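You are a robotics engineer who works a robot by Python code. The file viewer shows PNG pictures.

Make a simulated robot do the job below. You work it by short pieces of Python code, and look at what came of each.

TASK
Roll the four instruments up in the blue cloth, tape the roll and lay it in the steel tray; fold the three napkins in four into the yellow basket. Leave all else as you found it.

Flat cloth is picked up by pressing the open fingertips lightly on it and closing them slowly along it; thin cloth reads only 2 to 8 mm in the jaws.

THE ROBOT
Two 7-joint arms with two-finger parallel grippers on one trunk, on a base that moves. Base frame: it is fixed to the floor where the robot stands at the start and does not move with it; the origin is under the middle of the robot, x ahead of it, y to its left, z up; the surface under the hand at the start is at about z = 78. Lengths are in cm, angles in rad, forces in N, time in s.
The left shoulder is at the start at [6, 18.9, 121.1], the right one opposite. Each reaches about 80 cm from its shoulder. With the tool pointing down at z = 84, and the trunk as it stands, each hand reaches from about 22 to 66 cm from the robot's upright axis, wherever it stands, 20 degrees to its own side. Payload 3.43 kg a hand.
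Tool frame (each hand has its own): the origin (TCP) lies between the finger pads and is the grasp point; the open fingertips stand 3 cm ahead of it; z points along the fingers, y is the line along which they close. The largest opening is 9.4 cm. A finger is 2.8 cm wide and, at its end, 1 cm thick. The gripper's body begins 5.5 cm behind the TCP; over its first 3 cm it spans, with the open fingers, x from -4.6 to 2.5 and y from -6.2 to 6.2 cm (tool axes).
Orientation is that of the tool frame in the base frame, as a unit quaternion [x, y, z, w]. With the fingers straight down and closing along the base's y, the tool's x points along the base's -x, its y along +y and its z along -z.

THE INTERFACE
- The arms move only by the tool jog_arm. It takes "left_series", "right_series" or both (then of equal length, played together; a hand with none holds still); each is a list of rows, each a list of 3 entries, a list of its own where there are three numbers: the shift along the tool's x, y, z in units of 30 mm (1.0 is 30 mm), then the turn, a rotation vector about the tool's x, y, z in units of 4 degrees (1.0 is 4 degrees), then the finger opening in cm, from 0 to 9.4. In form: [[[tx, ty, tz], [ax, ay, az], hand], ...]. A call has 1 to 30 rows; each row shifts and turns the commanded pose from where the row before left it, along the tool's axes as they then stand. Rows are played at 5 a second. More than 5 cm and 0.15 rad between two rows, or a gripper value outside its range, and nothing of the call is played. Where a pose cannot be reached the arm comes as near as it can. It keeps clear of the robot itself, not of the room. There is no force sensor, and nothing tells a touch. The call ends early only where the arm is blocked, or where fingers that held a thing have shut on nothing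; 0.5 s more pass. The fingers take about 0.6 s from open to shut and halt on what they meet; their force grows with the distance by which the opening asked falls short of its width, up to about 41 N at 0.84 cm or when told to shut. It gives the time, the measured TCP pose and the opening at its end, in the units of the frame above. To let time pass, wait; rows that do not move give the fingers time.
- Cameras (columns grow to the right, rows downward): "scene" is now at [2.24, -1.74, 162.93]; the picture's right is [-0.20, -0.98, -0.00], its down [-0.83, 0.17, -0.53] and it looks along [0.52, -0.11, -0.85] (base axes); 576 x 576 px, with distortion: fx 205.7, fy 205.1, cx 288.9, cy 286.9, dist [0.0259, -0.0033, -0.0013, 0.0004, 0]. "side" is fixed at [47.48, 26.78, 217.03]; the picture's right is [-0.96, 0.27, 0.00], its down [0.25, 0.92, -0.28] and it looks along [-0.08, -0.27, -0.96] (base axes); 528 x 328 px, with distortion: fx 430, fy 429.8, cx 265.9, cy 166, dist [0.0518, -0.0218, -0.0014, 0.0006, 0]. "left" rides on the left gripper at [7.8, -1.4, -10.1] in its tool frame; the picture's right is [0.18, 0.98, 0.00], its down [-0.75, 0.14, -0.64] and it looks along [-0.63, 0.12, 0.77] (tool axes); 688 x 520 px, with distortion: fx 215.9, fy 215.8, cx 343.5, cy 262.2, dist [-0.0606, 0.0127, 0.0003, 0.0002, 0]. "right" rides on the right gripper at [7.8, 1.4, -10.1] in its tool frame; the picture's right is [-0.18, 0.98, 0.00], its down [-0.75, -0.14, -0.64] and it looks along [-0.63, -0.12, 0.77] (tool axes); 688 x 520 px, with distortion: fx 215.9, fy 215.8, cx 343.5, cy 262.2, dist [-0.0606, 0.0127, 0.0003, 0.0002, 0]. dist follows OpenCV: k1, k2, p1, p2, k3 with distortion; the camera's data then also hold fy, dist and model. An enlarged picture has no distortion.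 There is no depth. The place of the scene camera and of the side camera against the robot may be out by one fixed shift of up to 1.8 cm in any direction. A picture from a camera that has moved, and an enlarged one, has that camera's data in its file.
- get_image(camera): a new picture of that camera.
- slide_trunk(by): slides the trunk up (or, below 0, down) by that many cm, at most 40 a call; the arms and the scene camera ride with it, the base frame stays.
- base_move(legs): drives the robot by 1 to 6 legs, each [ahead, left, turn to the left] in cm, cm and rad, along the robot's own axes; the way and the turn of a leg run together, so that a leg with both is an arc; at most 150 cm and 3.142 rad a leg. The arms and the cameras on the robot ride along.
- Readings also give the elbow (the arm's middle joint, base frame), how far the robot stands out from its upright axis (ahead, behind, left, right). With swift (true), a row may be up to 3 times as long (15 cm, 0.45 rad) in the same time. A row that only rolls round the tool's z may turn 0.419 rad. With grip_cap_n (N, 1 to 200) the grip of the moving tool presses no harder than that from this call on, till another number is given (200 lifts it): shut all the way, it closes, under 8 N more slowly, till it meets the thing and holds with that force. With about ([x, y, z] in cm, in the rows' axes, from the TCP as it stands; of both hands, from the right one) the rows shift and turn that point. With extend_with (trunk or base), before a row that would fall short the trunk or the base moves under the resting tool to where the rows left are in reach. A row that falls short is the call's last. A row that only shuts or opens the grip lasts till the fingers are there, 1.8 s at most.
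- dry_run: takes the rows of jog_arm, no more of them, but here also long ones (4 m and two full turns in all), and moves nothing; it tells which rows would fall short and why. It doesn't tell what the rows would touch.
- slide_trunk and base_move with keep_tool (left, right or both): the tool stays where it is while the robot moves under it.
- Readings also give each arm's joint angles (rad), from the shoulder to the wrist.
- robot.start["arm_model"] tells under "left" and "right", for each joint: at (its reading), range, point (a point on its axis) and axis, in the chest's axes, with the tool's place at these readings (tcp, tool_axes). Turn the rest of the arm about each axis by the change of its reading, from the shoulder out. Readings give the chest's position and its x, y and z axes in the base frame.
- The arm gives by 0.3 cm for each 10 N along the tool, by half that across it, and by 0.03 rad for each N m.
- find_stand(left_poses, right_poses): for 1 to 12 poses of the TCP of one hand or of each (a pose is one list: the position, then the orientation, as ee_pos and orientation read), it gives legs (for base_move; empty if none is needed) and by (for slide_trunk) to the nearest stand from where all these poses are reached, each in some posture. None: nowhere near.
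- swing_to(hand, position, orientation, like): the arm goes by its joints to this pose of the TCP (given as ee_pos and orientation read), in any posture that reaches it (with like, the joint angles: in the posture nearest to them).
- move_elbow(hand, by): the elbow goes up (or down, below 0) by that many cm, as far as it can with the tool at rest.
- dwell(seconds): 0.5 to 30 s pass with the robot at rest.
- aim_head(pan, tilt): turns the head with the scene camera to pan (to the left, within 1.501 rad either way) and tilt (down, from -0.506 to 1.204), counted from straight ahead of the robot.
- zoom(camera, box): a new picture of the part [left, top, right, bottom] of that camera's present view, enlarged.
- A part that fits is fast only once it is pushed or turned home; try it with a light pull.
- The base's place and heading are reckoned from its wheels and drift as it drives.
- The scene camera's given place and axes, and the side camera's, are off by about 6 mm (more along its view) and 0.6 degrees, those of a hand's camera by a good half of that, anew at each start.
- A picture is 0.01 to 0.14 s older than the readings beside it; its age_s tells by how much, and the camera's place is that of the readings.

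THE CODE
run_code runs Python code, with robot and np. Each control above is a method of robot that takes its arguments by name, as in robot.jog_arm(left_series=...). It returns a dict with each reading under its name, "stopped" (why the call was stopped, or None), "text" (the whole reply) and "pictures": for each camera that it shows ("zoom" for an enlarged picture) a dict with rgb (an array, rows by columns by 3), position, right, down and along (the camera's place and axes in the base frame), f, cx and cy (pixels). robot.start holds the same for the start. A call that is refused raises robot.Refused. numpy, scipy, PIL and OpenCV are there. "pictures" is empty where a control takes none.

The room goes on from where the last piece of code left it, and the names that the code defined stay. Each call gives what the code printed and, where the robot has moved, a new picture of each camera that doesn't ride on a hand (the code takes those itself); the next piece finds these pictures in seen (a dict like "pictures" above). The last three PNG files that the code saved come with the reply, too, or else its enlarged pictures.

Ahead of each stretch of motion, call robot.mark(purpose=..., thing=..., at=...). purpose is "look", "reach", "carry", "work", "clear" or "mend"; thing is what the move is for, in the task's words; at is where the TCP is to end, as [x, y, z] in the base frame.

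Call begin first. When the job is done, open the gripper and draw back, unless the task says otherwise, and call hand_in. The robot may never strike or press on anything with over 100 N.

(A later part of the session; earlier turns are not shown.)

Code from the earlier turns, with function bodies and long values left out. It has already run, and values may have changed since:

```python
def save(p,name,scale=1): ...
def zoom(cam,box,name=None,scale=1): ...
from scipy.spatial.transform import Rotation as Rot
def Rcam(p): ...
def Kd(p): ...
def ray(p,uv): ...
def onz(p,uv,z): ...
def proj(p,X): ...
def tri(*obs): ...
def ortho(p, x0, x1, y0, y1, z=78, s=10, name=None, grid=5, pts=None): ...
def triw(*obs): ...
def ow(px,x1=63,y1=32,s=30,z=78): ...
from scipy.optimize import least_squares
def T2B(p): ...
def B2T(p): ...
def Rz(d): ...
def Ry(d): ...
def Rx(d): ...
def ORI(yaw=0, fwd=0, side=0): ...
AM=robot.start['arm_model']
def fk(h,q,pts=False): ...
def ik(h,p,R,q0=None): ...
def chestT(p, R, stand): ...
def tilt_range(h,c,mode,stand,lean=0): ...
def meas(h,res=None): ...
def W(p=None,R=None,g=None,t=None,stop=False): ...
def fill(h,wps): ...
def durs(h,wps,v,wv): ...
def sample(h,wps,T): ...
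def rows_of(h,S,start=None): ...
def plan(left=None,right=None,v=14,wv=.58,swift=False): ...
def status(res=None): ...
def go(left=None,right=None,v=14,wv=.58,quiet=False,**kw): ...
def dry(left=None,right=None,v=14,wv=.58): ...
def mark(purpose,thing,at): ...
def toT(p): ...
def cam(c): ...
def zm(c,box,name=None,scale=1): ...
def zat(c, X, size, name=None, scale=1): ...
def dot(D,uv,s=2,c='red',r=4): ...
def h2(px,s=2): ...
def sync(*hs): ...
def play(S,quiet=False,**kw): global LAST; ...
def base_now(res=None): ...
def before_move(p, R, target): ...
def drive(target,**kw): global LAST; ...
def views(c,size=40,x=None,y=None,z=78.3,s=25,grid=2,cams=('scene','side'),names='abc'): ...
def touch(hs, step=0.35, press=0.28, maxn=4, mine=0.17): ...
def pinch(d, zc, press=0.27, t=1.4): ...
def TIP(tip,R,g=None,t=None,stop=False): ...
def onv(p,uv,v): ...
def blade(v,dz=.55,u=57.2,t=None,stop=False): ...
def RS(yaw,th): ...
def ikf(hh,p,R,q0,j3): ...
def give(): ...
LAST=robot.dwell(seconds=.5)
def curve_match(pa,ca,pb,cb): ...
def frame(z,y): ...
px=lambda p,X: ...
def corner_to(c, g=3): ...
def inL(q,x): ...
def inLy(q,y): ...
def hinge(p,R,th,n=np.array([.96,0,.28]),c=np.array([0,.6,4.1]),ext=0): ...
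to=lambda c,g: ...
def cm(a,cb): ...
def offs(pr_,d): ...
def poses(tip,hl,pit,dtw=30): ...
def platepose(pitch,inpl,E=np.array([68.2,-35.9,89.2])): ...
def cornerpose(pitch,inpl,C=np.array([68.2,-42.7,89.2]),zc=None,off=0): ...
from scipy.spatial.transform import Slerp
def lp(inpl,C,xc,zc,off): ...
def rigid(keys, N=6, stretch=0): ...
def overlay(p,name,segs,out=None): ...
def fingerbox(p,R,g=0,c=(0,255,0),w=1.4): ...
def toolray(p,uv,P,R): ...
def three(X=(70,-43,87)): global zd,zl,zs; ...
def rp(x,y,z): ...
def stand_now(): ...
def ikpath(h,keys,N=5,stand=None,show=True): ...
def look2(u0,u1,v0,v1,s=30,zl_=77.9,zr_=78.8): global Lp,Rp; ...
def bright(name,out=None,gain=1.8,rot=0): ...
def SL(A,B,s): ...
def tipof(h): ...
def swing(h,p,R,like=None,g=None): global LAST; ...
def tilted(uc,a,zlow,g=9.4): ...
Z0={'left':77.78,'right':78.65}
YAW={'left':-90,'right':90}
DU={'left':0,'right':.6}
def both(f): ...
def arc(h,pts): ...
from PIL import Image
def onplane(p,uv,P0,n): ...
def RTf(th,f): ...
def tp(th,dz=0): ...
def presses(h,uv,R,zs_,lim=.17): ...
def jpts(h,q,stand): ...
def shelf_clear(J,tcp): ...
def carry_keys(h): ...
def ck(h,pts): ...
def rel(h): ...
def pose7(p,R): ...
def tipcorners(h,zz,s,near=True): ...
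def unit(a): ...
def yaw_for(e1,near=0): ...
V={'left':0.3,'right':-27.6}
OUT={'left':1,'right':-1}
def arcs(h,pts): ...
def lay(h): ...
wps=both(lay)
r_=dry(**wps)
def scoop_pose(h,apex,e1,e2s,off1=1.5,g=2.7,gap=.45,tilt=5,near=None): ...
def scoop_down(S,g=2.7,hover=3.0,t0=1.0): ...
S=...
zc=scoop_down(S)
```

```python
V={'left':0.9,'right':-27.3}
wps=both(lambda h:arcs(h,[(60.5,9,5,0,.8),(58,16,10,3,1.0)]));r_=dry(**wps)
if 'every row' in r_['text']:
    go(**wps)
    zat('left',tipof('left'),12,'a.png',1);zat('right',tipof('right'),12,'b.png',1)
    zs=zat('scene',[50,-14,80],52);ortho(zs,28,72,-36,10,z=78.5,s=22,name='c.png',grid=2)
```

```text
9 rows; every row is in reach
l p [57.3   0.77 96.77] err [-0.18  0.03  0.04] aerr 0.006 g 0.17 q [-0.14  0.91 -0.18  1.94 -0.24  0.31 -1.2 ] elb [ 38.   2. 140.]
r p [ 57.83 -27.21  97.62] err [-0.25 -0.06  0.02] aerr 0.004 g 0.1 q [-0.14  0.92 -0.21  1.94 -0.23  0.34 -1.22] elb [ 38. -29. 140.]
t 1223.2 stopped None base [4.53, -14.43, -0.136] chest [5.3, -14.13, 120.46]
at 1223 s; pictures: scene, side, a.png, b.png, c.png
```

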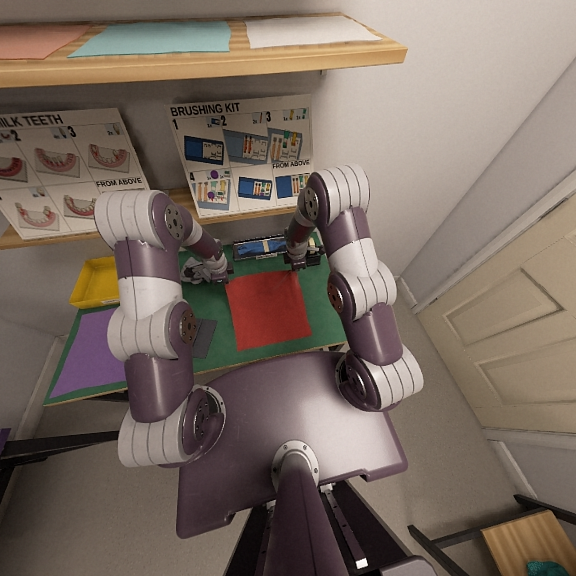

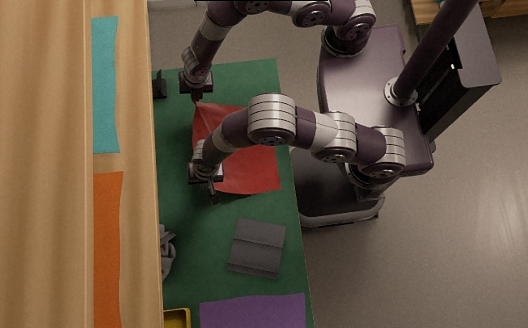

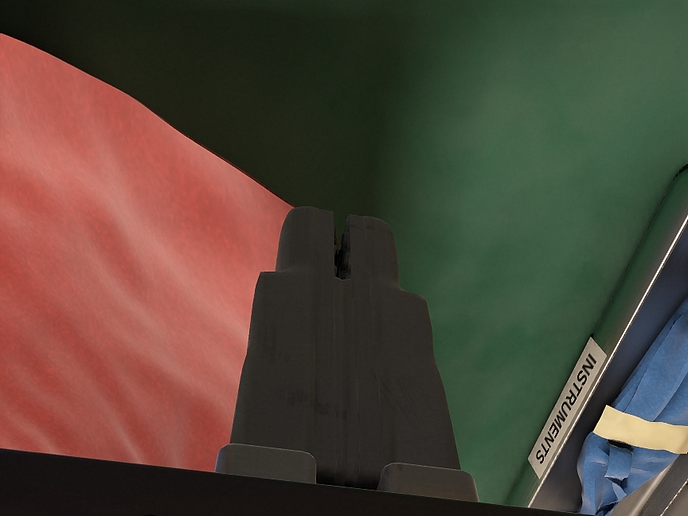

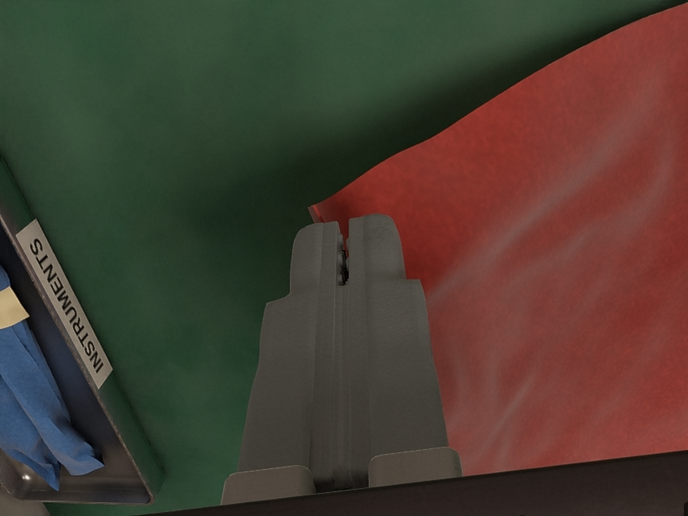

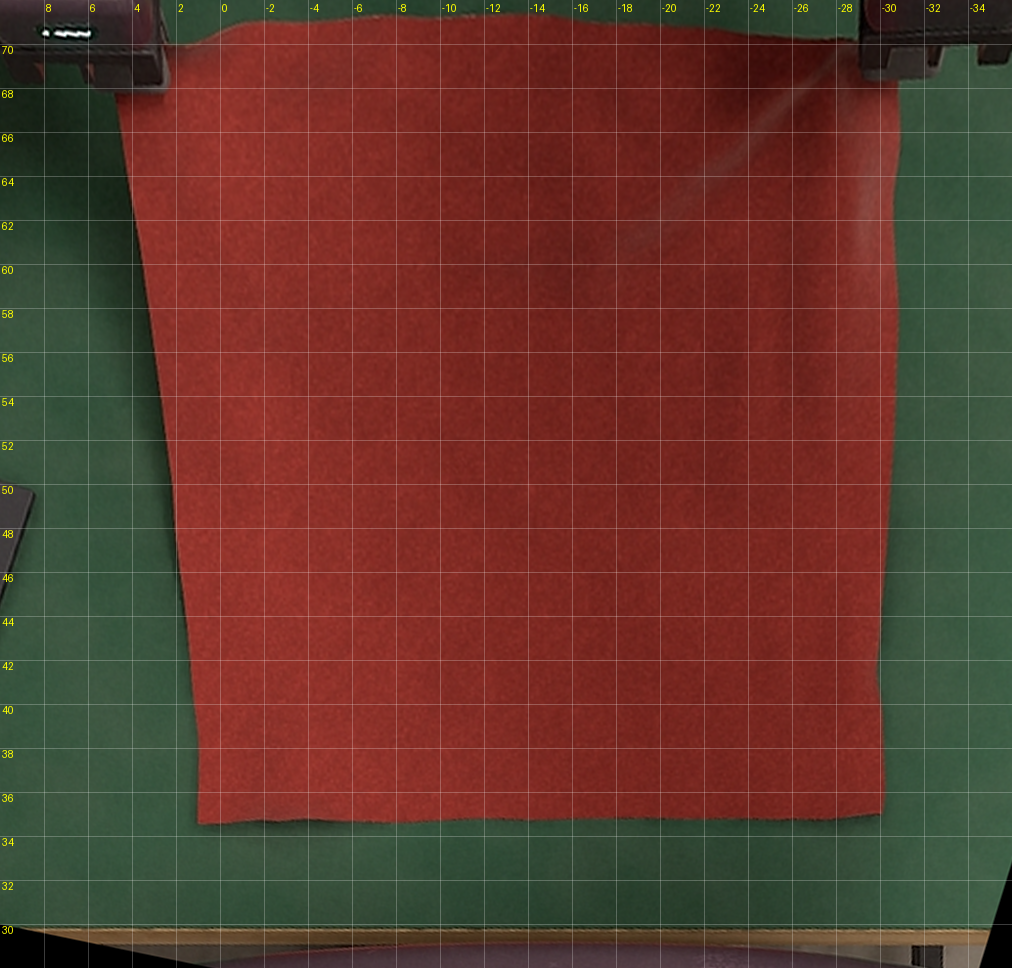

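```python
V={'left':1.1,'right':-27.6};DU={'left':0,'right':-.1}
wps=both(lambda h:arcs(h,[(53,14.5,8,8,.8),(46.5,12,4,11,.8),(41,8.2,3,11,.8),(37.3,4,3,11,.8),(35.9,1.7,3,11,.6)]));r_=dry(**wps)
if 'every row' in r_['text']:
    mark('work','red napkin',[35.8,0.5,82.4])
    go(**wps)
    zat('left',tipof('left'),12,'a.png',1);zat('right',tipof('right'),12,'b.png',1)
    zs=zat('scene',[44,-14,80],46);ortho(zs,28,58,-36,8,z=78.5,s=24,name='c.png',grid=2)
```

```text
19 rows; every row is in reach
l p [35.6   0.53 82.49] err [-0.15 -0.    0.07] aerr 0.007 g 0.17 q [-0.4   0.46  1.21  1.56 -1.87  0.21  0.7 ] elb [ 34.  -3. 130.]
r p [ 35.48 -27.04  83.23] err [-0.16 -0.01 -0.06] aerr 0.001 g 0.1 q [-0.4   0.5   1.11  1.67 -2.07  0.22  0.9 ] elb [ 34. -23. 131.]
t 1227.6 stopped None base [4.53, -14.43, -0.136] chest [5.16, -14.09, 120.69]
at 1228 s; pictures: scene, side, a.png, b.png, c.png
```

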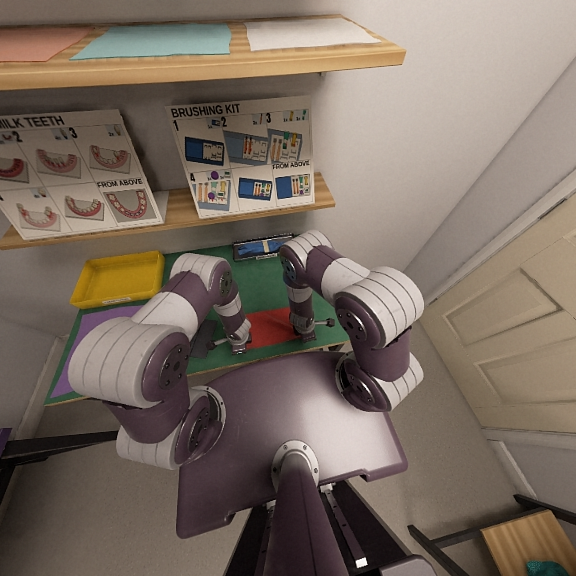

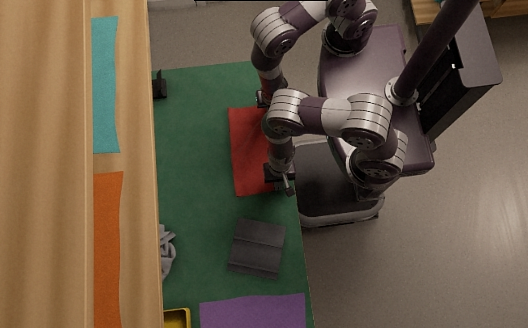

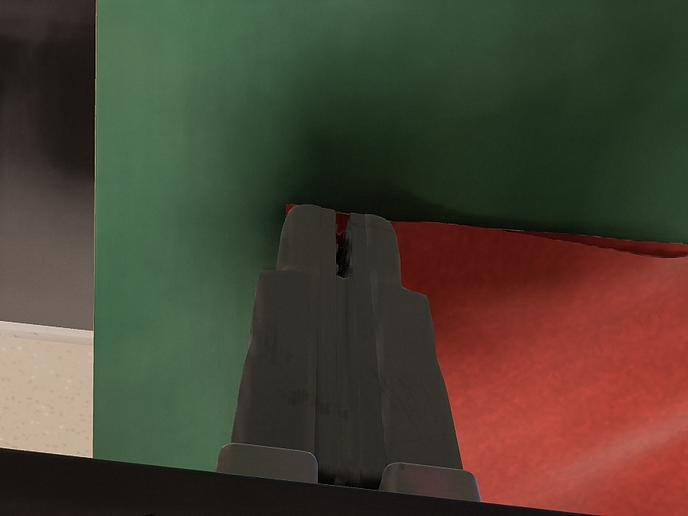

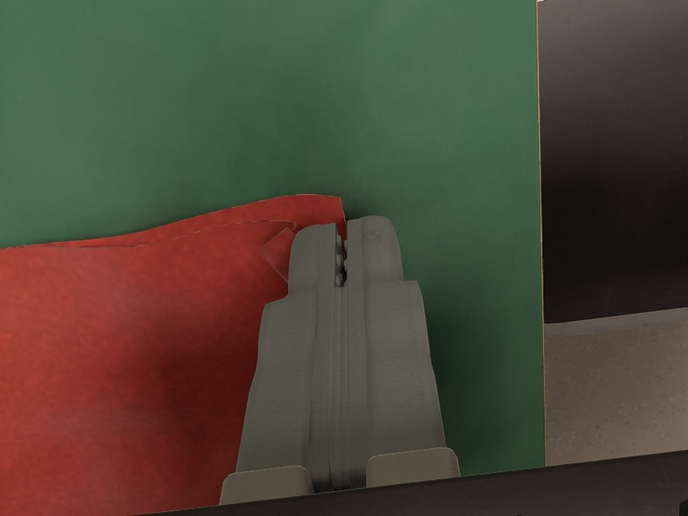

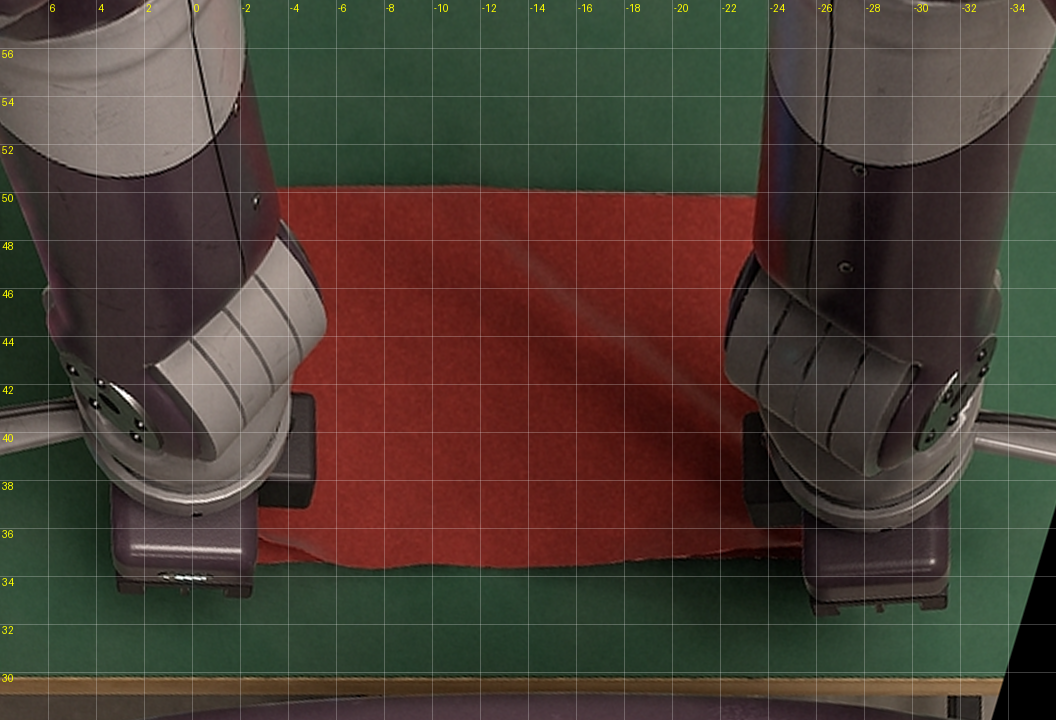

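```python
V={'left':1.1,'right':-28.1};DU={'left':0,'right':-.3}
def lay(h):
    w=arcs(h,[(35.7,1.0,3,11,.4)]);w[-1]['stop']=True
    return w+[W(g=1.6,t=.4)]+arcs(h,[(34.0,1.0,3,11,.6),(33.8,4.5,2,11,.6),(37,8,0,11,.6)])
wps=both(lay);r_=dry(**wps)
if 'every row' in r_['text']:
    mark('clear','red napkin',[37,0.5,89])
    go(**wps)
    Lp=cam('left');ortho(Lp,30,54,-16,6,z=78.1,s=36,name='a.png',grid=1)
    Rp=cam('right');ortho(Rp,30,54,-34,-12,z=78.9,s=36,name='b.png',grid=1)
DU={'left':0,'right':.6}
def armpts(h,q,st,tcp):
    J=jpts(h,q,st);segs=[(J[1],J[2],6.2),(J[2],J[3],6.0),(J[3],J[4],5.2),(J[4],J[5],4.6),(J[5],J[6],4.5)]
    return [(a+(b-a)*s,r) for a,b,r in segs for s in np.linspace(0,1,6)]
def armgap(qL,qR,st):
    A=armpts('left',qL,st,None);B=armpts('right',qR,st,None)
    return min(np.linalg.norm(a-b)-ra-rb for a,ra in A for b,rb in B)
for st in [(6.5,-13.7,0,120.6),(6.5,-3,0,120.6),(-3,-13.7,0,120.6),(-3,-5,0,120.6),(12,-3,0,120.6)]:
    for pn in (0,12):
        qL,eL=ik('left',*chestT([48.4,-13.8,80.8],ORI(-180),st),[-.4,1.2,0,1.6,0,.3,-2.5]);qR,eR=ik('right',*chestT(TIP([36.6,-13.8,78.7],ORI(0,pn))['p'],ORI(0,pn),st),[-.4,1.0,0.1,2.0,0,-.2,0])
        print(st,pn,round(eL,2),round(eR,2),qL.round(2),qR.round(2),round(armgap(qL,qR,st),1))
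```

```text
13 rows; every row is in reach
l p [36.84  0.51 88.78] err [-0.16 -0.02  0.06] aerr 0.001 g 1.62 q [-0.36  0.53  0.72  1.97 -1.65  0.18  0.45] elb [ 36.  -3. 136.]
r p [ 36.61 -27.5   89.52] err [-0.09  0.03 -0.07] aerr 0.003 g 1.62 q [-0.35  0.55  0.65  2.05 -1.78  0.19  0.56] elb [ 36. -24. 137.]
t 1231.9 stopped None base [4.53, -14.43, -0.136] chest [5.2, -14.11, 120.78]
(6.5, -13.7, 0, 120.6) 0 0.0 0.0 [-0.49  1.25  0.04  1.62  0.    0.23 -2.66] [-0.66  1.11  0.14  2.01 -0.01 -0.12  0.67] -6.2
(6.5, -13.7, 0, 120.6) 12 0.0 0.0 [-0.49  1.25  0.04  1.62  0.    0.23 -2.66] [-0.77  1.08  0.23  2.07  0.35 -0.42  0.43] -6.8
(6.5, -3, 0, 120.6) 0 0.0 0.0 [-0.69  1.38 -0.05  1.36  0.    0.45 -2.45] [-0.32  1.07  0.23  2.13 -0.   -0.3   0.32] -6.5
(6.5, -3, 0, 120.6) 12 0.0 0.0 [-0.69  1.38 -0.05  1.36  0.    0.45 -2.45] [-0.39  1.07  0.35  2.19  0.13 -0.67  0.29] -7.1
(-3, -13.7, 0, 120.6) 0 0.0 0.0 [-0.4   1.46 -0.1   1.22  0.    0.56 -2.75] [-0.51  1.2   0.03  1.75  0.01  0.16  0.5 ] -3.5
(-3, -13.7, 0, 120.6) 12 0.0 0.0 [-0.4   1.46 -0.1   1.22  0.    0.56 -2.75] [-0.58  1.19  0.03  1.91  0.58 -0.21 -0.01] -4.1
(-3, -5, 0, 120.6) 0 0.0 0.0 [-0.55  1.62 -0.17  0.92  0.    0.77 -2.59] [-0.29  1.16  0.07  1.87  0.03  0.04  0.26] -2.8
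(-3, -5, 0, 120.6) 12 0.0 0.0 [-0.55  1.62 -0.17  0.92  0.    0.77 -2.59] [-0.33  1.12  0.16  1.99  0.21 -0.33  0.13] -2.3
(12, -3, 0, 120.6) 0 0.0 0.0 [-0.77  1.28  0.01  1.55  0.    0.3  -2.37] [-0.4   1.07  0.33  2.23 -0.   -0.49  0.41] -9.8
(12, -3, 0, 120.6) 12 0.0 0.0 [-0.77  1.28  0.01  1.55  0.    0.3  -2.37] [-0.52  1.07  0.48  2.25  0.14 -0.85  0.42] -9.4
at 1232 s; pictures: scene, side, a.png, b.png
```

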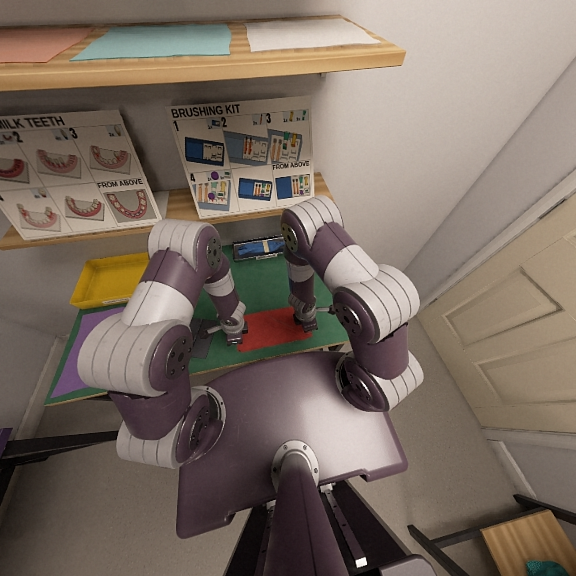

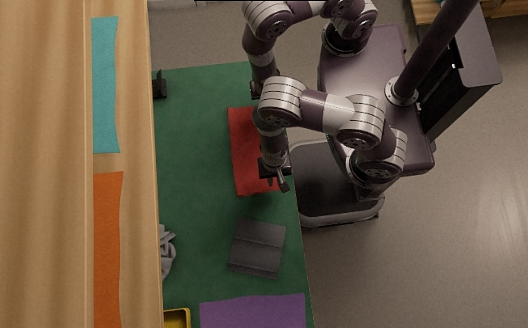

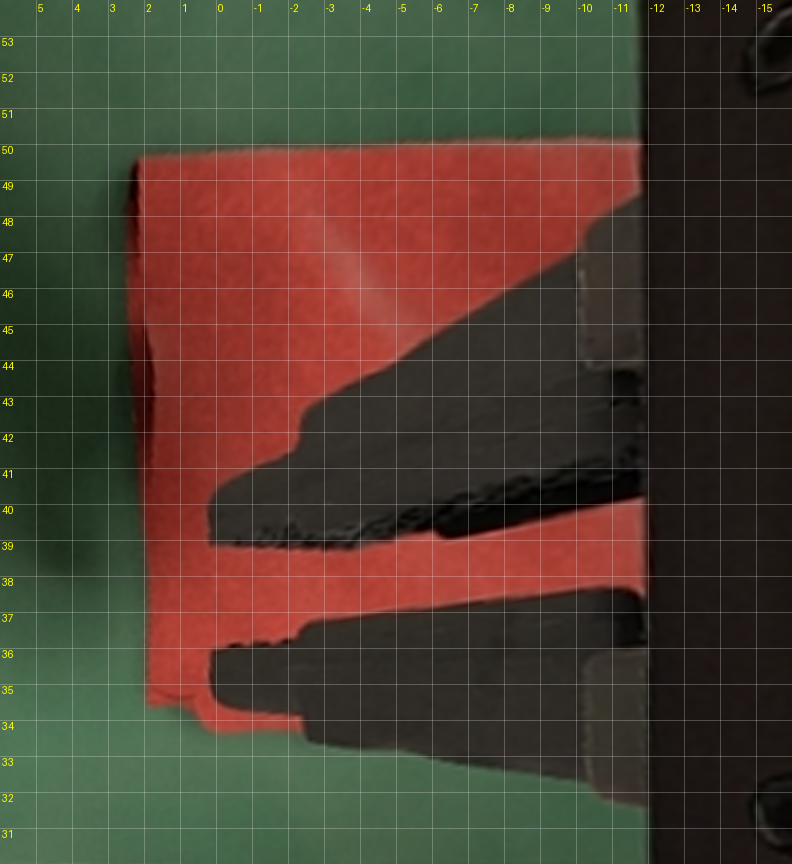

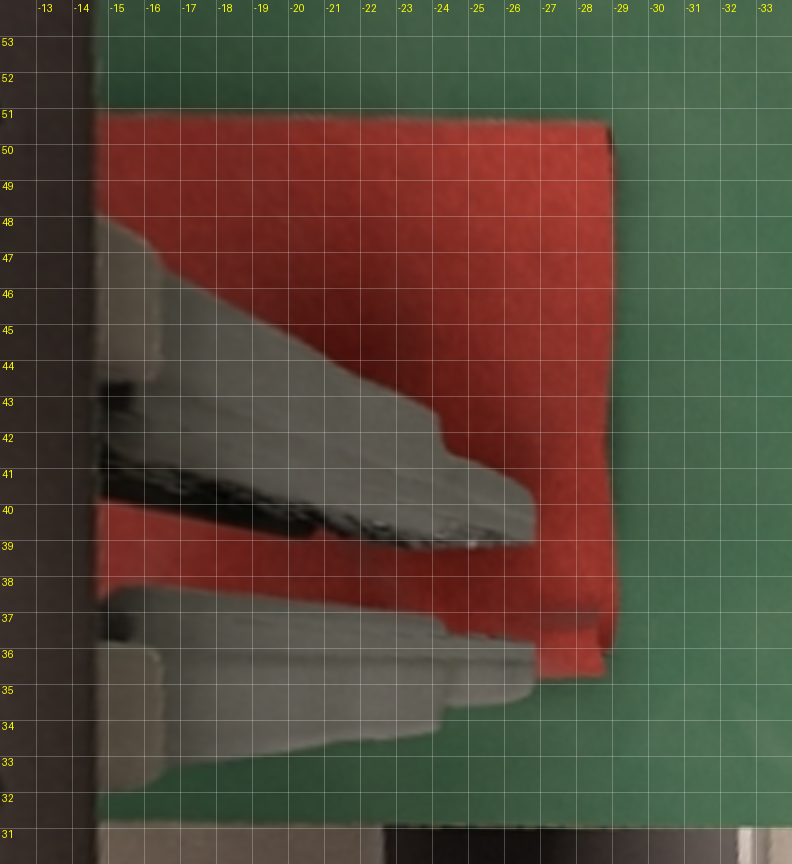

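```python
status()
```

```text
l p [36.84  0.51 88.78] err [-0.16 -0.02  0.06] aerr 0.001 g 1.62 q [-0.36  0.53  0.72  1.97 -1.65  0.18  0.45] elb [ 36.  -3. 136.]
r p [ 36.61 -27.5   89.52] err [-0.09  0.03 -0.07] aerr 0.003 g 1.62 q [-0.35  0.55  0.65  2.05 -1.78  0.19  0.56] elb [ 36. -24. 137.]
t 1231.9 stopped None base [4.53, -14.43, -0.136] chest [5.2, -14.11, 120.78]
at 1232 s; pictures: none, as the robot has not moved
```

```python
ps=cam('scene');pd=cam('side')
Image.fromarray(ps['rgb']).resize((1152,1152),Image.LANCZOS).save('a.png')
ortho(pd,20,100,-55,75,z=78.5,s=9,name='b.png')
ortho(ps,20,100,-55,75,z=78.5,s=9,name='c.png')
```

```text
at 1232 s; pictures: a.png, b.png, c.png
```

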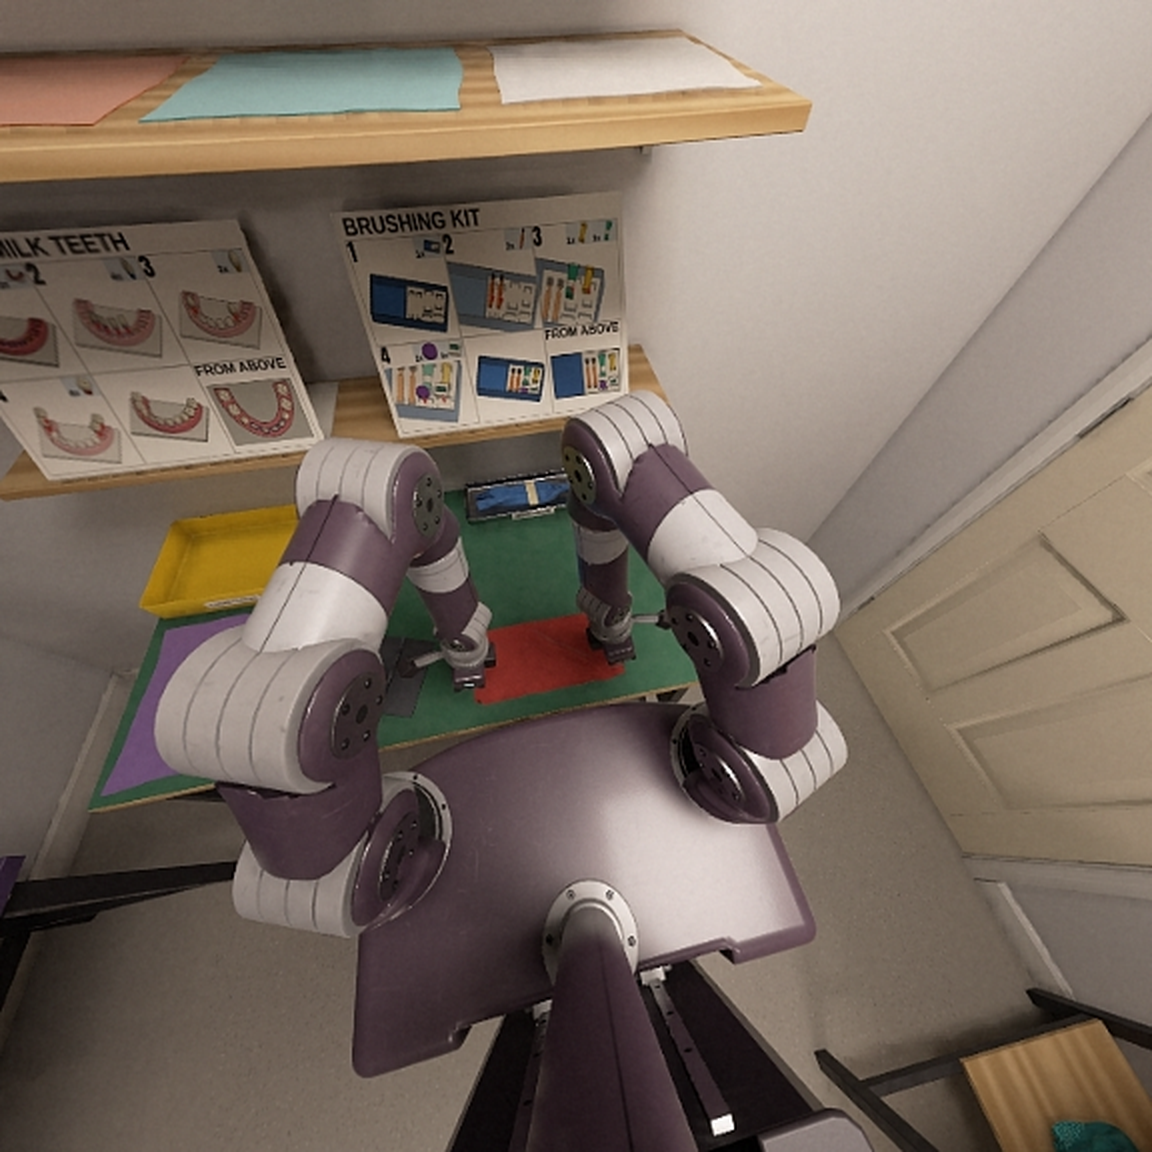

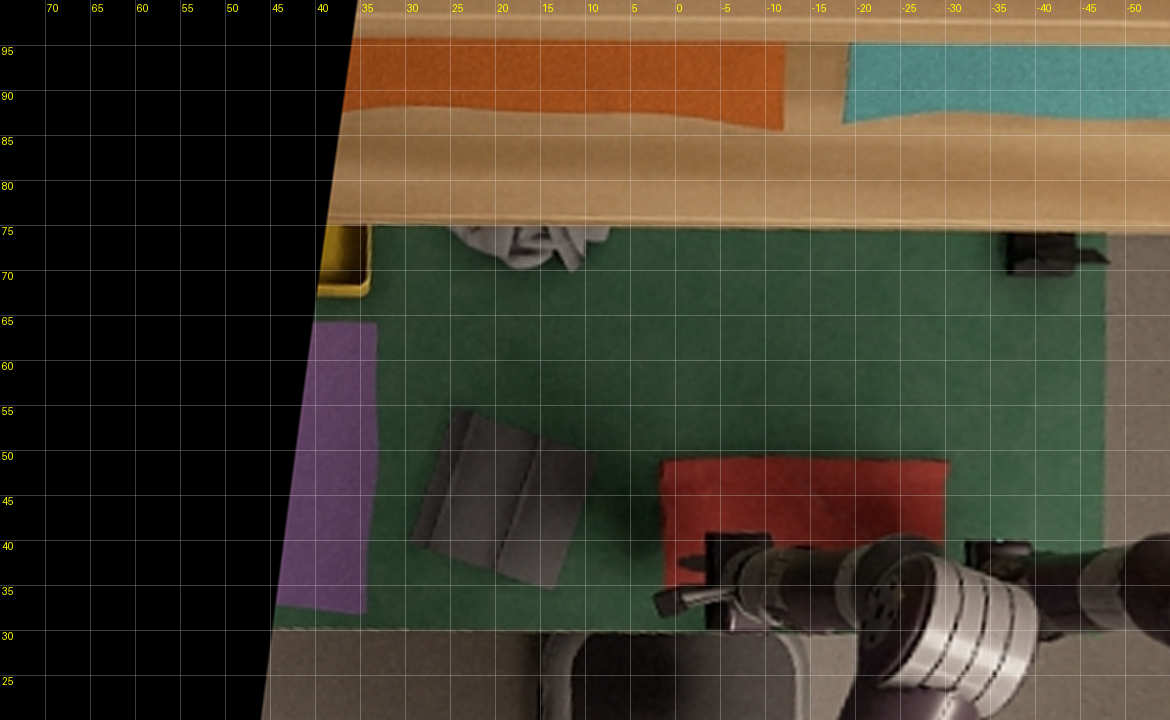

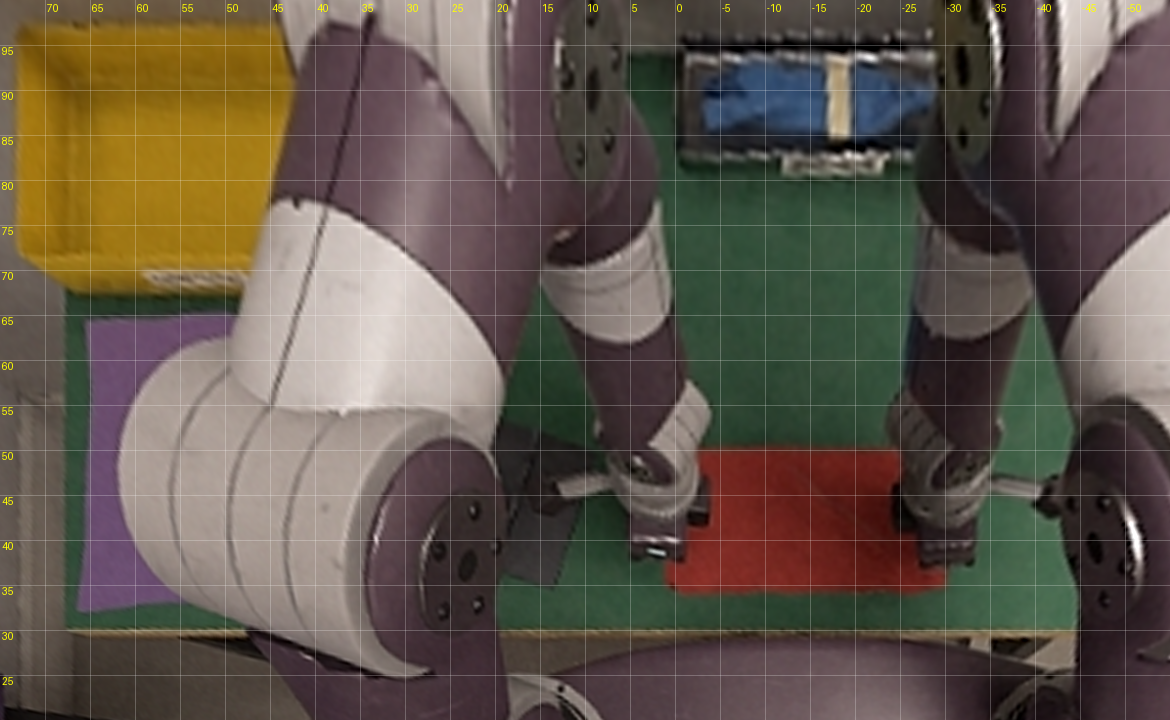

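```python
qL0=np.array(LAST['left_joint angles']);qR0=np.array(LAST['right_joint angles'])
def follow(h,q,p0,R0,st0,p1,R1,st1,N=8):
    # follow a straight way of tool and stand, in small steps
    sl=Slerp([0,1],Rot.from_matrix([R0,R1]))
    for s in np.linspace(0,1,N+1)[1:]:
        st=tuple(np.array(st0)+(np.array(st1)-np.array(st0))*s)
        q,e=ik(h,*chestT(np.array(p0)+(np.array(p1)-np.array(p0))*s,sl(s).as_matrix(),st),q)
    return q,e
st0=stand_now()
pL=np.array([48.2,-13.5,81]);pR=np.array([37.2,-13.3,81.7])
for hd in (0,-20,-30,-40,-50):
  for D in (42,48,54):
    c=np.array([42.5,-13.5])-D*np.array([np.cos(np.radians(hd)),np.sin(np.radians(hd))])
    st=(c[0],c[1],hd,120.7)
    a,ea=ik('left',*chestT(pL,ORI(-179),st),np.array([-.1,.5,.6,1.6,-.6,0.4,-1.5]))
    b,eb=ik('right',*chestT(pR,ORI(0),st),np.array([-.1,.5,.6,1.7,-.6,0.4,-1]))
    print(hd,D,c.round(1),'gap',round(armgap(a,b,st),1),a.round(2),round(ea,2),b.round(2),round(eb,2))
print({k:v for k,v in LAST.items() if 'stand' in k or 'out' in k})
print(AM['left']['range'])
```

```text
0 42 [  0.5 -13.5] gap -3.4 [-0.42  1.14  0.43  1.08  0.    0.49 -2.7 ] 0.0 [-0.55  0.88  0.64  1.45  0.01  0.17  0.54] 0.0
0 48 [ -5.5 -13.5] gap -2.6 [-0.38  1.38  0.23  0.83  0.    0.71 -2.75] 0.0 [-0.48  1.    0.52  1.29  0.    0.33  0.47] 0.0
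0 54 [-11.5 -13.5] gap -3.7 [-0.34  1.78 -0.21  0.62 -0.    0.92 -2.79] 1.06 [-0.42  1.17  0.37  1.09  0.    0.51  0.42] 0.0
-20 42 [3.  0.9] gap -1.0 [-0.39  1.11  0.47  1.12  0.    0.45 -2.39] 0.0 [-0.51  0.86  0.66  1.47  0.01  0.15  0.15] 0.0
-20 48 [-2.6  2.9] gap 0.0 [-0.34  1.32  0.27  0.88  0.    0.66 -2.43] 0.0 [-0.43  0.99  0.54  1.3   0.    0.31  0.08] 0.0
-20 54 [-8.2  5. ] gap -1.4 [-0.31  1.76 -0.21  0.65 -0.    0.92 -2.47] 0.52 [-0.38  1.15  0.39  1.11  0.    0.5   0.03] 0.0
-30 42 [6.1 7.5] gap 0.1 [-0.37  1.08  0.49  1.15  0.    0.42 -2.23] 0.0 [-0.48  0.86  0.67  1.47  0.01  0.15 -0.05] 0.0
-30 48 [ 0.9 10.5] gap 0.7 [-0.33  1.29  0.3   0.92 -0.    0.63 -2.27] 0.0 [-0.41  0.98  0.54  1.3   0.    0.31 -0.12] 0.0
-30 54 [-4.3 13.5] gap -0.3 [-0.29  1.75 -0.21  0.68 -0.    0.92 -2.31] 0.15 [-0.36  1.15  0.39  1.1   0.    0.5  -0.17] 0.0
-40 42 [10.3 13.5] gap 1.2 [-0.36  1.06  0.51  1.18  0.    0.4  -2.07] 0.0 [-0.45  0.86  0.67  1.46  0.01  0.15 -0.25] 0.0
-40 48 [ 5.7 17.4] gap 1.1 [-0.32  1.26  0.33  0.96 -0.    0.6  -2.11] 0.0 [-0.39  0.99  0.54  1.3   0.    0.32 -0.31] 0.0
-40 54 [ 1.1 21.2] gap 0.6 [-0.28  1.6   0.04  0.61 -0.    0.89 -2.14] 0.0 [-0.34  1.16  0.38  1.1   0.    0.51 -0.36] 0.0
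-50 42 [15.5 18.7] gap 1.8 [-0.35  1.03  0.53  1.21  0.    0.37 -1.9 ] 0.0 [-0.43  0.87  0.66  1.46  0.01  0.16 -0.45] 0.0
-50 48 [11.6 23.3] gap 1.5 [-0.31  1.22  0.36  0.99 -0.    0.56 -1.94] 0.0 [-0.37  1.    0.53  1.29  0.    0.33 -0.51] 0.0
-50 54 [ 7.8 27.9] gap 1.1 [-0.27  1.52  0.11  0.68 -0.    0.83 -1.98] 0.0 [-0.32  1.17  0.37  1.08  0.    0.52 -0.55] 0.0
{"left joints allow a turn about the tool's z of": [4.014, -3.665], "right joints allow a turn about the tool's z of": [3.84, -4.014], 'stands out': [37.0, 26.0, 27.0, 27.0]}
[[-2.25147, 2.25147], [-0.31416, 2.70526], [-0.45379, 1.65806], [0.03491, 2.56563], [-2.86234, 2.86234], [-2.00713, 0.95993], [-3.00197, 3.00197]]
at 1232 s; pictures: none, as the robot has not moved
```

```python
def ik1(h,p,R,st,j1,q0):
    m=AM[h];rg=np.array(m['range']);pp,RR=chestT(p,R,st)
    q0=np.clip(q0,rg[:,0]+.041,rg[:,1]-.041)
    def f(q):
        a,B=fk(h,q);return np.r_[a-pp,20*Rot.from_matrix(B@RR.T).as_rotvec(),5*(q[0]-j1)]
    s=least_squares(f,q0,bounds=(rg[:,0]+.04,rg[:,1]-.04),max_nfev=100)
    return s.x,np.linalg.norm(s.fun[:6])
for bu in (6.5,1):
  st=(bu,-13.7,0,120.7)
  a=np.array([-0.42,1.14,0.43,1.08,0,0.49,-2.7]);b=np.array([-0.55,0.88,0.64,1.45,0.01,0.17,0.54])
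  for j in (-.55,-.45,-.35,-.25,-.15,-.05,.1):
    a,ea=ik1('left',pL,ORI(-179),st,j+.1,a);b,eb=ik1('right',pR,ORI(0),st,j,b)
    print(bu,j,'gap',round(armgap(a,b,st),1),a.round(2),round(ea,2),jpts('left',a,st)[3].round(),b.round(2),round(eb,2),jpts('right',b,st)[3].round())
r_=dry(left=[W([46,-2,88],ORI(-130,0,0),4.5),W([48.2,-13.5,85],ORI(-179)),W(pL)],right=[W([38,-24,88],ORI(45),4.5),W([37.2,-13.3,85],ORI(0)),W(pR)])
```

```text
6.5 -0.55 gap -5.1 [-0.48  0.99  0.57  1.29  0.    0.3  -2.65] 0.03 [ 38.  -8. 126.] [-0.65  0.88  0.58  1.7   2.76  0.02 -2.11] 0.12 [ 35. -15. 129.]
6.5 -0.45 gap -5.0 [-0.48  1.04  0.46  1.37  0.02  0.28 -2.66] 0.11 [ 39.  -8. 127.] [-0.65  0.9   0.54  1.73  2.76  0.03 -2.12] 0.23 [ 35. -15. 129.]
6.5 -0.35 gap -4.6 [-0.47  1.17  0.18  1.56  0.03  0.23 -2.68] 0.2 [ 40.  -9. 127.] [-0.64  0.92  0.5   1.76  2.76  0.04 -2.12] 0.33 [ 35. -15. 129.]
6.5 -0.25 gap -4.6 [-0.47  1.3  -0.07  1.71  0.05  0.21 -2.7 ] 0.28 [ 40.  -9. 127.] [-0.64  0.95  0.45  1.79  2.76  0.05 -2.13] 0.44 [ 36. -15. 129.]
6.5 -0.15 gap -4.6 [-0.47  1.3  -0.08  1.71  0.06  0.21 -2.72] 0.37 [ 40.  -9. 127.] [-0.63  0.98  0.4   1.82  2.76  0.06 -2.13] 0.55 [ 36. -15. 129.]
6.5 -0.05 gap -4.7 [-0.47  1.34 -0.15  1.75  0.08  0.21 -2.74] 0.46 [ 40.  -9. 127.] [-0.63  1.01  0.34  1.86  2.76  0.07 -2.13] 0.66 [ 36. -15. 129.]
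6.5 0.1 gap -4.7 [-0.46  1.37 -0.21  1.78  0.1   0.21 -2.76] 0.58 [ 40.  -9. 127.] [-0.62  1.05  0.25  1.91  2.76  0.08 -2.14] 0.82 [ 37. -15. 129.]
1 -0.55 gap -4.0 [-0.43  1.13  0.45  1.11 -0.    0.47 -2.7 ] 0.02 [ 34.  -7. 124.] [-0.56  0.94  0.51  1.56  0.01  0.13  0.55] 0.01 [ 31. -17. 129.]
1 -0.45 gap -5.0 [-0.42  1.13  0.44  1.11  0.01  0.47 -2.7 ] 0.06 [ 34.  -7. 124.] [-0.56  1.22 -0.03  1.9   0.09  0.06  0.47] 0.11 [ 33. -16. 129.]
1 -0.35 gap -4.9 [-0.42  1.13  0.44  1.11  0.01  0.46 -2.71] 0.13 [ 34.  -7. 124.] [-0.56  1.31 -0.21  1.99  0.16  0.05  0.39] 0.21 [ 33. -16. 129.]
1 -0.25 gap -4.7 [-0.42  1.13  0.44  1.11  0.02  0.46 -2.72] 0.21 [ 34.  -7. 124.] [-0.55  1.31 -0.22  1.99  0.23  0.05  0.33] 0.3 [ 33. -16. 129.]
1 -0.15 gap -4.6 [-0.42  1.13  0.43  1.12  0.02  0.46 -2.73] 0.29 [ 35.  -7. 124.] [-0.55  1.31 -0.21  1.99  0.29  0.06  0.26] 0.4 [ 33. -16. 129.]
1 -0.05 gap -4.4 [-0.41  1.14  0.43  1.12  0.03  0.46 -2.74] 0.37 [ 35.  -7. 124.] [-0.54  1.31 -0.22  1.99  0.35  0.06  0.2 ] 0.49 [ 33. -16. 129.]
1 0.1 gap -4.1 [-0.41  1.14  0.41  1.13  0.04  0.46 -2.75] 0.48 [ 35.  -7. 124.] [-0.54  1.31 -0.21  1.99  0.43  0.06  0.11] 0.64 [ 33. -17. 129.]
17 rows; left hand would fall short: row 13, 14 (row 13: the arm would meet the other arm; short by 0.9 cm and 0.052 rad; another posture of the arm reaches the last pose; with extend_with the robot looks for a place from which the rows are in reach)
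at 1232 s; pictures: scene, side
```

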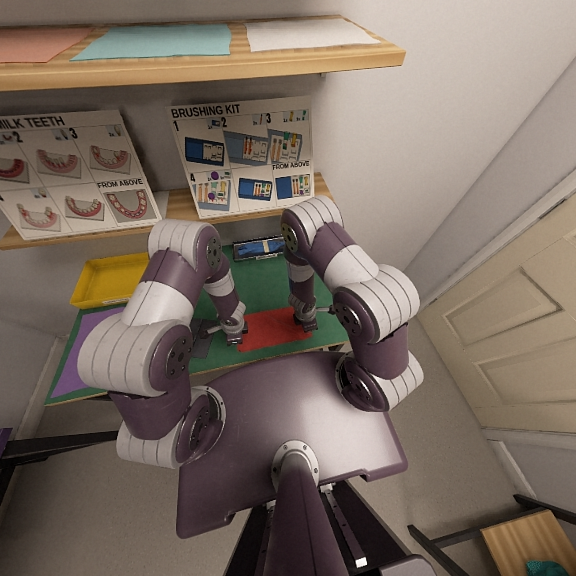

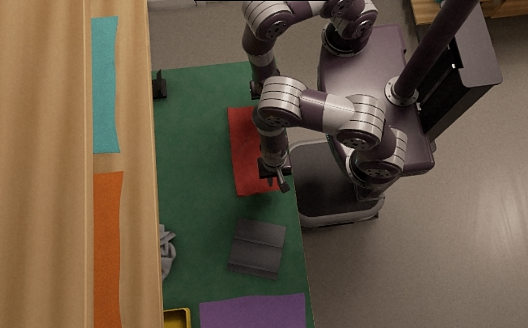

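```python
mark('reach','red napkin',[42,-13.5,81])
drive((5.0,13.0,np.radians(-36)))
st=stand_now();print(st)
wl=[W([48,0,89],ORI(-150,0,6),4.5),W([48.3,-13.0,88.5],ORI(-180,-3))]
wr=[W([33,-19,89.5],ORI(30,3,-8),4.5),W([36.4,-13.6,89.2],ORI(0,3))]
r_=dry(left=wl,right=wr)
a=ikpath('left',[(w['p'],w['R']) for w in wl],N=4);b=ikpath('right',[(w['p'],w['R']) for w in wr],N=4);print(armgap(a,b,st))
```

```text
base now [ 5.819 13.942 -0.633] None
l p [38.12  7.58 88.77] err [0. 0. 0.] aerr 0.000 g 1.62 q [-0.37  0.54  0.71  1.97 -1.65  0.18  0.45] elb [ 35.   5. 136.]
r p [ 21.28 -14.8   89.59] err [0. 0. 0.] aerr 0.000 g 1.62 q [-0.35  0.55  0.65  2.05 -1.78  0.18  0.56] elb [ 23. -12. 137.]
t 1233.9 stopped None base [7.68, 13.01, -0.771] chest [7.98, 13.44, 120.78]
(np.float64(5.818959133726935), np.float64(13.942102230295685), np.float64(-36.27504600458647), 120.78)
10 rows; every row is in reach
l [40.6  5.7 88.8] [-0.3   0.74  0.39  2.07 -1.55  0.15  0.17] 0.0
l [43.1  3.8 88.9] [-0.25  0.95  0.03  2.16 -1.07  0.14 -0.46] 0.0
l [45.5  1.9 88.9] [-0.21  1.02 -0.09  2.09 -0.5   0.21 -1.18] 0.0
l [48.  0. 89.] [-0.18  1.08 -0.13  1.97 -0.23  0.31 -1.58] 0.0
l [48.1 -3.2 88.9] [-0.22  1.12 -0.16  1.89 -0.12  0.36 -1.78] 0.0
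l [48.2 -6.5 88.8] [-0.26  1.16 -0.18  1.79 -0.04  0.42 -1.95] 0.0
l [48.2 -9.8 88.6] [-0.29  1.22 -0.21  1.68  0.03  0.49 -2.11] 0.0
l [ 48.3 -13.   88.5] [-0.32  1.28 -0.24  1.55  0.08  0.58 -2.26] 0.0
r [ 24.2 -15.8  89.6] [-0.33  0.63  0.52  2.03 -1.68  0.16  0.55] 0.0
r [ 27.1 -16.9  89.5] [-0.31  0.71  0.4   2.02 -1.58  0.14  0.53] 0.0
r [ 30.1 -17.9  89.5] [-0.3   0.8   0.27  2.01 -1.46  0.13  0.5 ] 0.0
r [ 33.  -19.   89.5] [-0.29  0.89  0.13  1.99 -1.32  0.12  0.44] 0.0
r [ 33.8 -17.6  89.4] [-0.32  0.98 -0.03  2.06 -0.95  0.1   0.23] 0.0
r [ 34.7 -16.3  89.4] [-0.35  1.03 -0.11  2.07 -0.52  0.11 -0.04] 0.0
r [ 35.6 -15.   89.3] [-0.37  1.04 -0.13  2.05 -0.17  0.12 -0.23] 0.0
r [ 36.4 -13.6  89.2] [-0.39  1.05 -0.13  2.03  0.1   0.14 -0.34] 0.0
3.777976919760312
at 1234 s; pictures: scene, side
```

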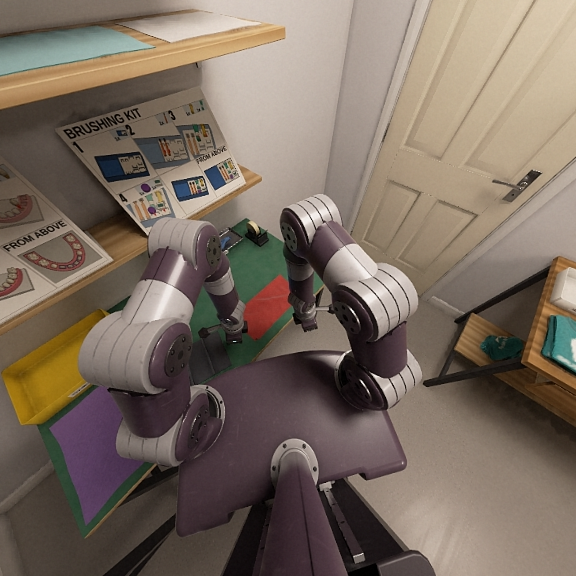

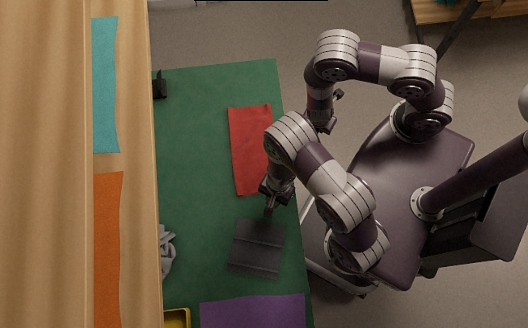

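```python
wl=[W([48,0,89],ORI(-150,0,6),4.5,t=1.8),W([48.3,-13.0,86.5],ORI(-180,-3),t=1.8)]
wr=[W([33,-19,89.5],ORI(30,3,-8),4.5,t=1.8),W([36.4,-13.6,87.2],ORI(0,3),t=1.8)]
r_=dry(left=wl,right=wr);assert 'every row' in r_['text']
go(left=wl,right=wr)
pl=cam('left');pr=cam('right')
ortho(pl,28,58,-35,8,z=78.2,s=25,name='a.png',grid=2);ortho(pr,28,58,-35,8,z=79.0,s=25,name='b.png',grid=2)
Image.fromarray(np.hstack([pl['rgb'],pr['rgb']])).save('c.png')
```

```text
18 rows; every row is in reach
l p [ 48.33 -13.14  86.39] err [ 0.03 -0.14 -0.11] aerr 0.006 g 4.52 q [-0.32  1.36 -0.29  1.56  0.08  0.55 -2.25] elb [ 40.   0. 129.]
r p [ 36.41 -13.78  87.16] err [ 0.01 -0.18 -0.04] aerr 0.006 g 4.52 q [-0.39  1.13 -0.18  2.04  0.09  0.1  -0.35] elb [ 28. -12. 134.]
t 1237.9 stopped None base [7.68, 13.01, -0.771] chest [8.02, 13.06, 120.8]
at 1238 s; pictures: scene, side, a.png, b.png, c.png
```

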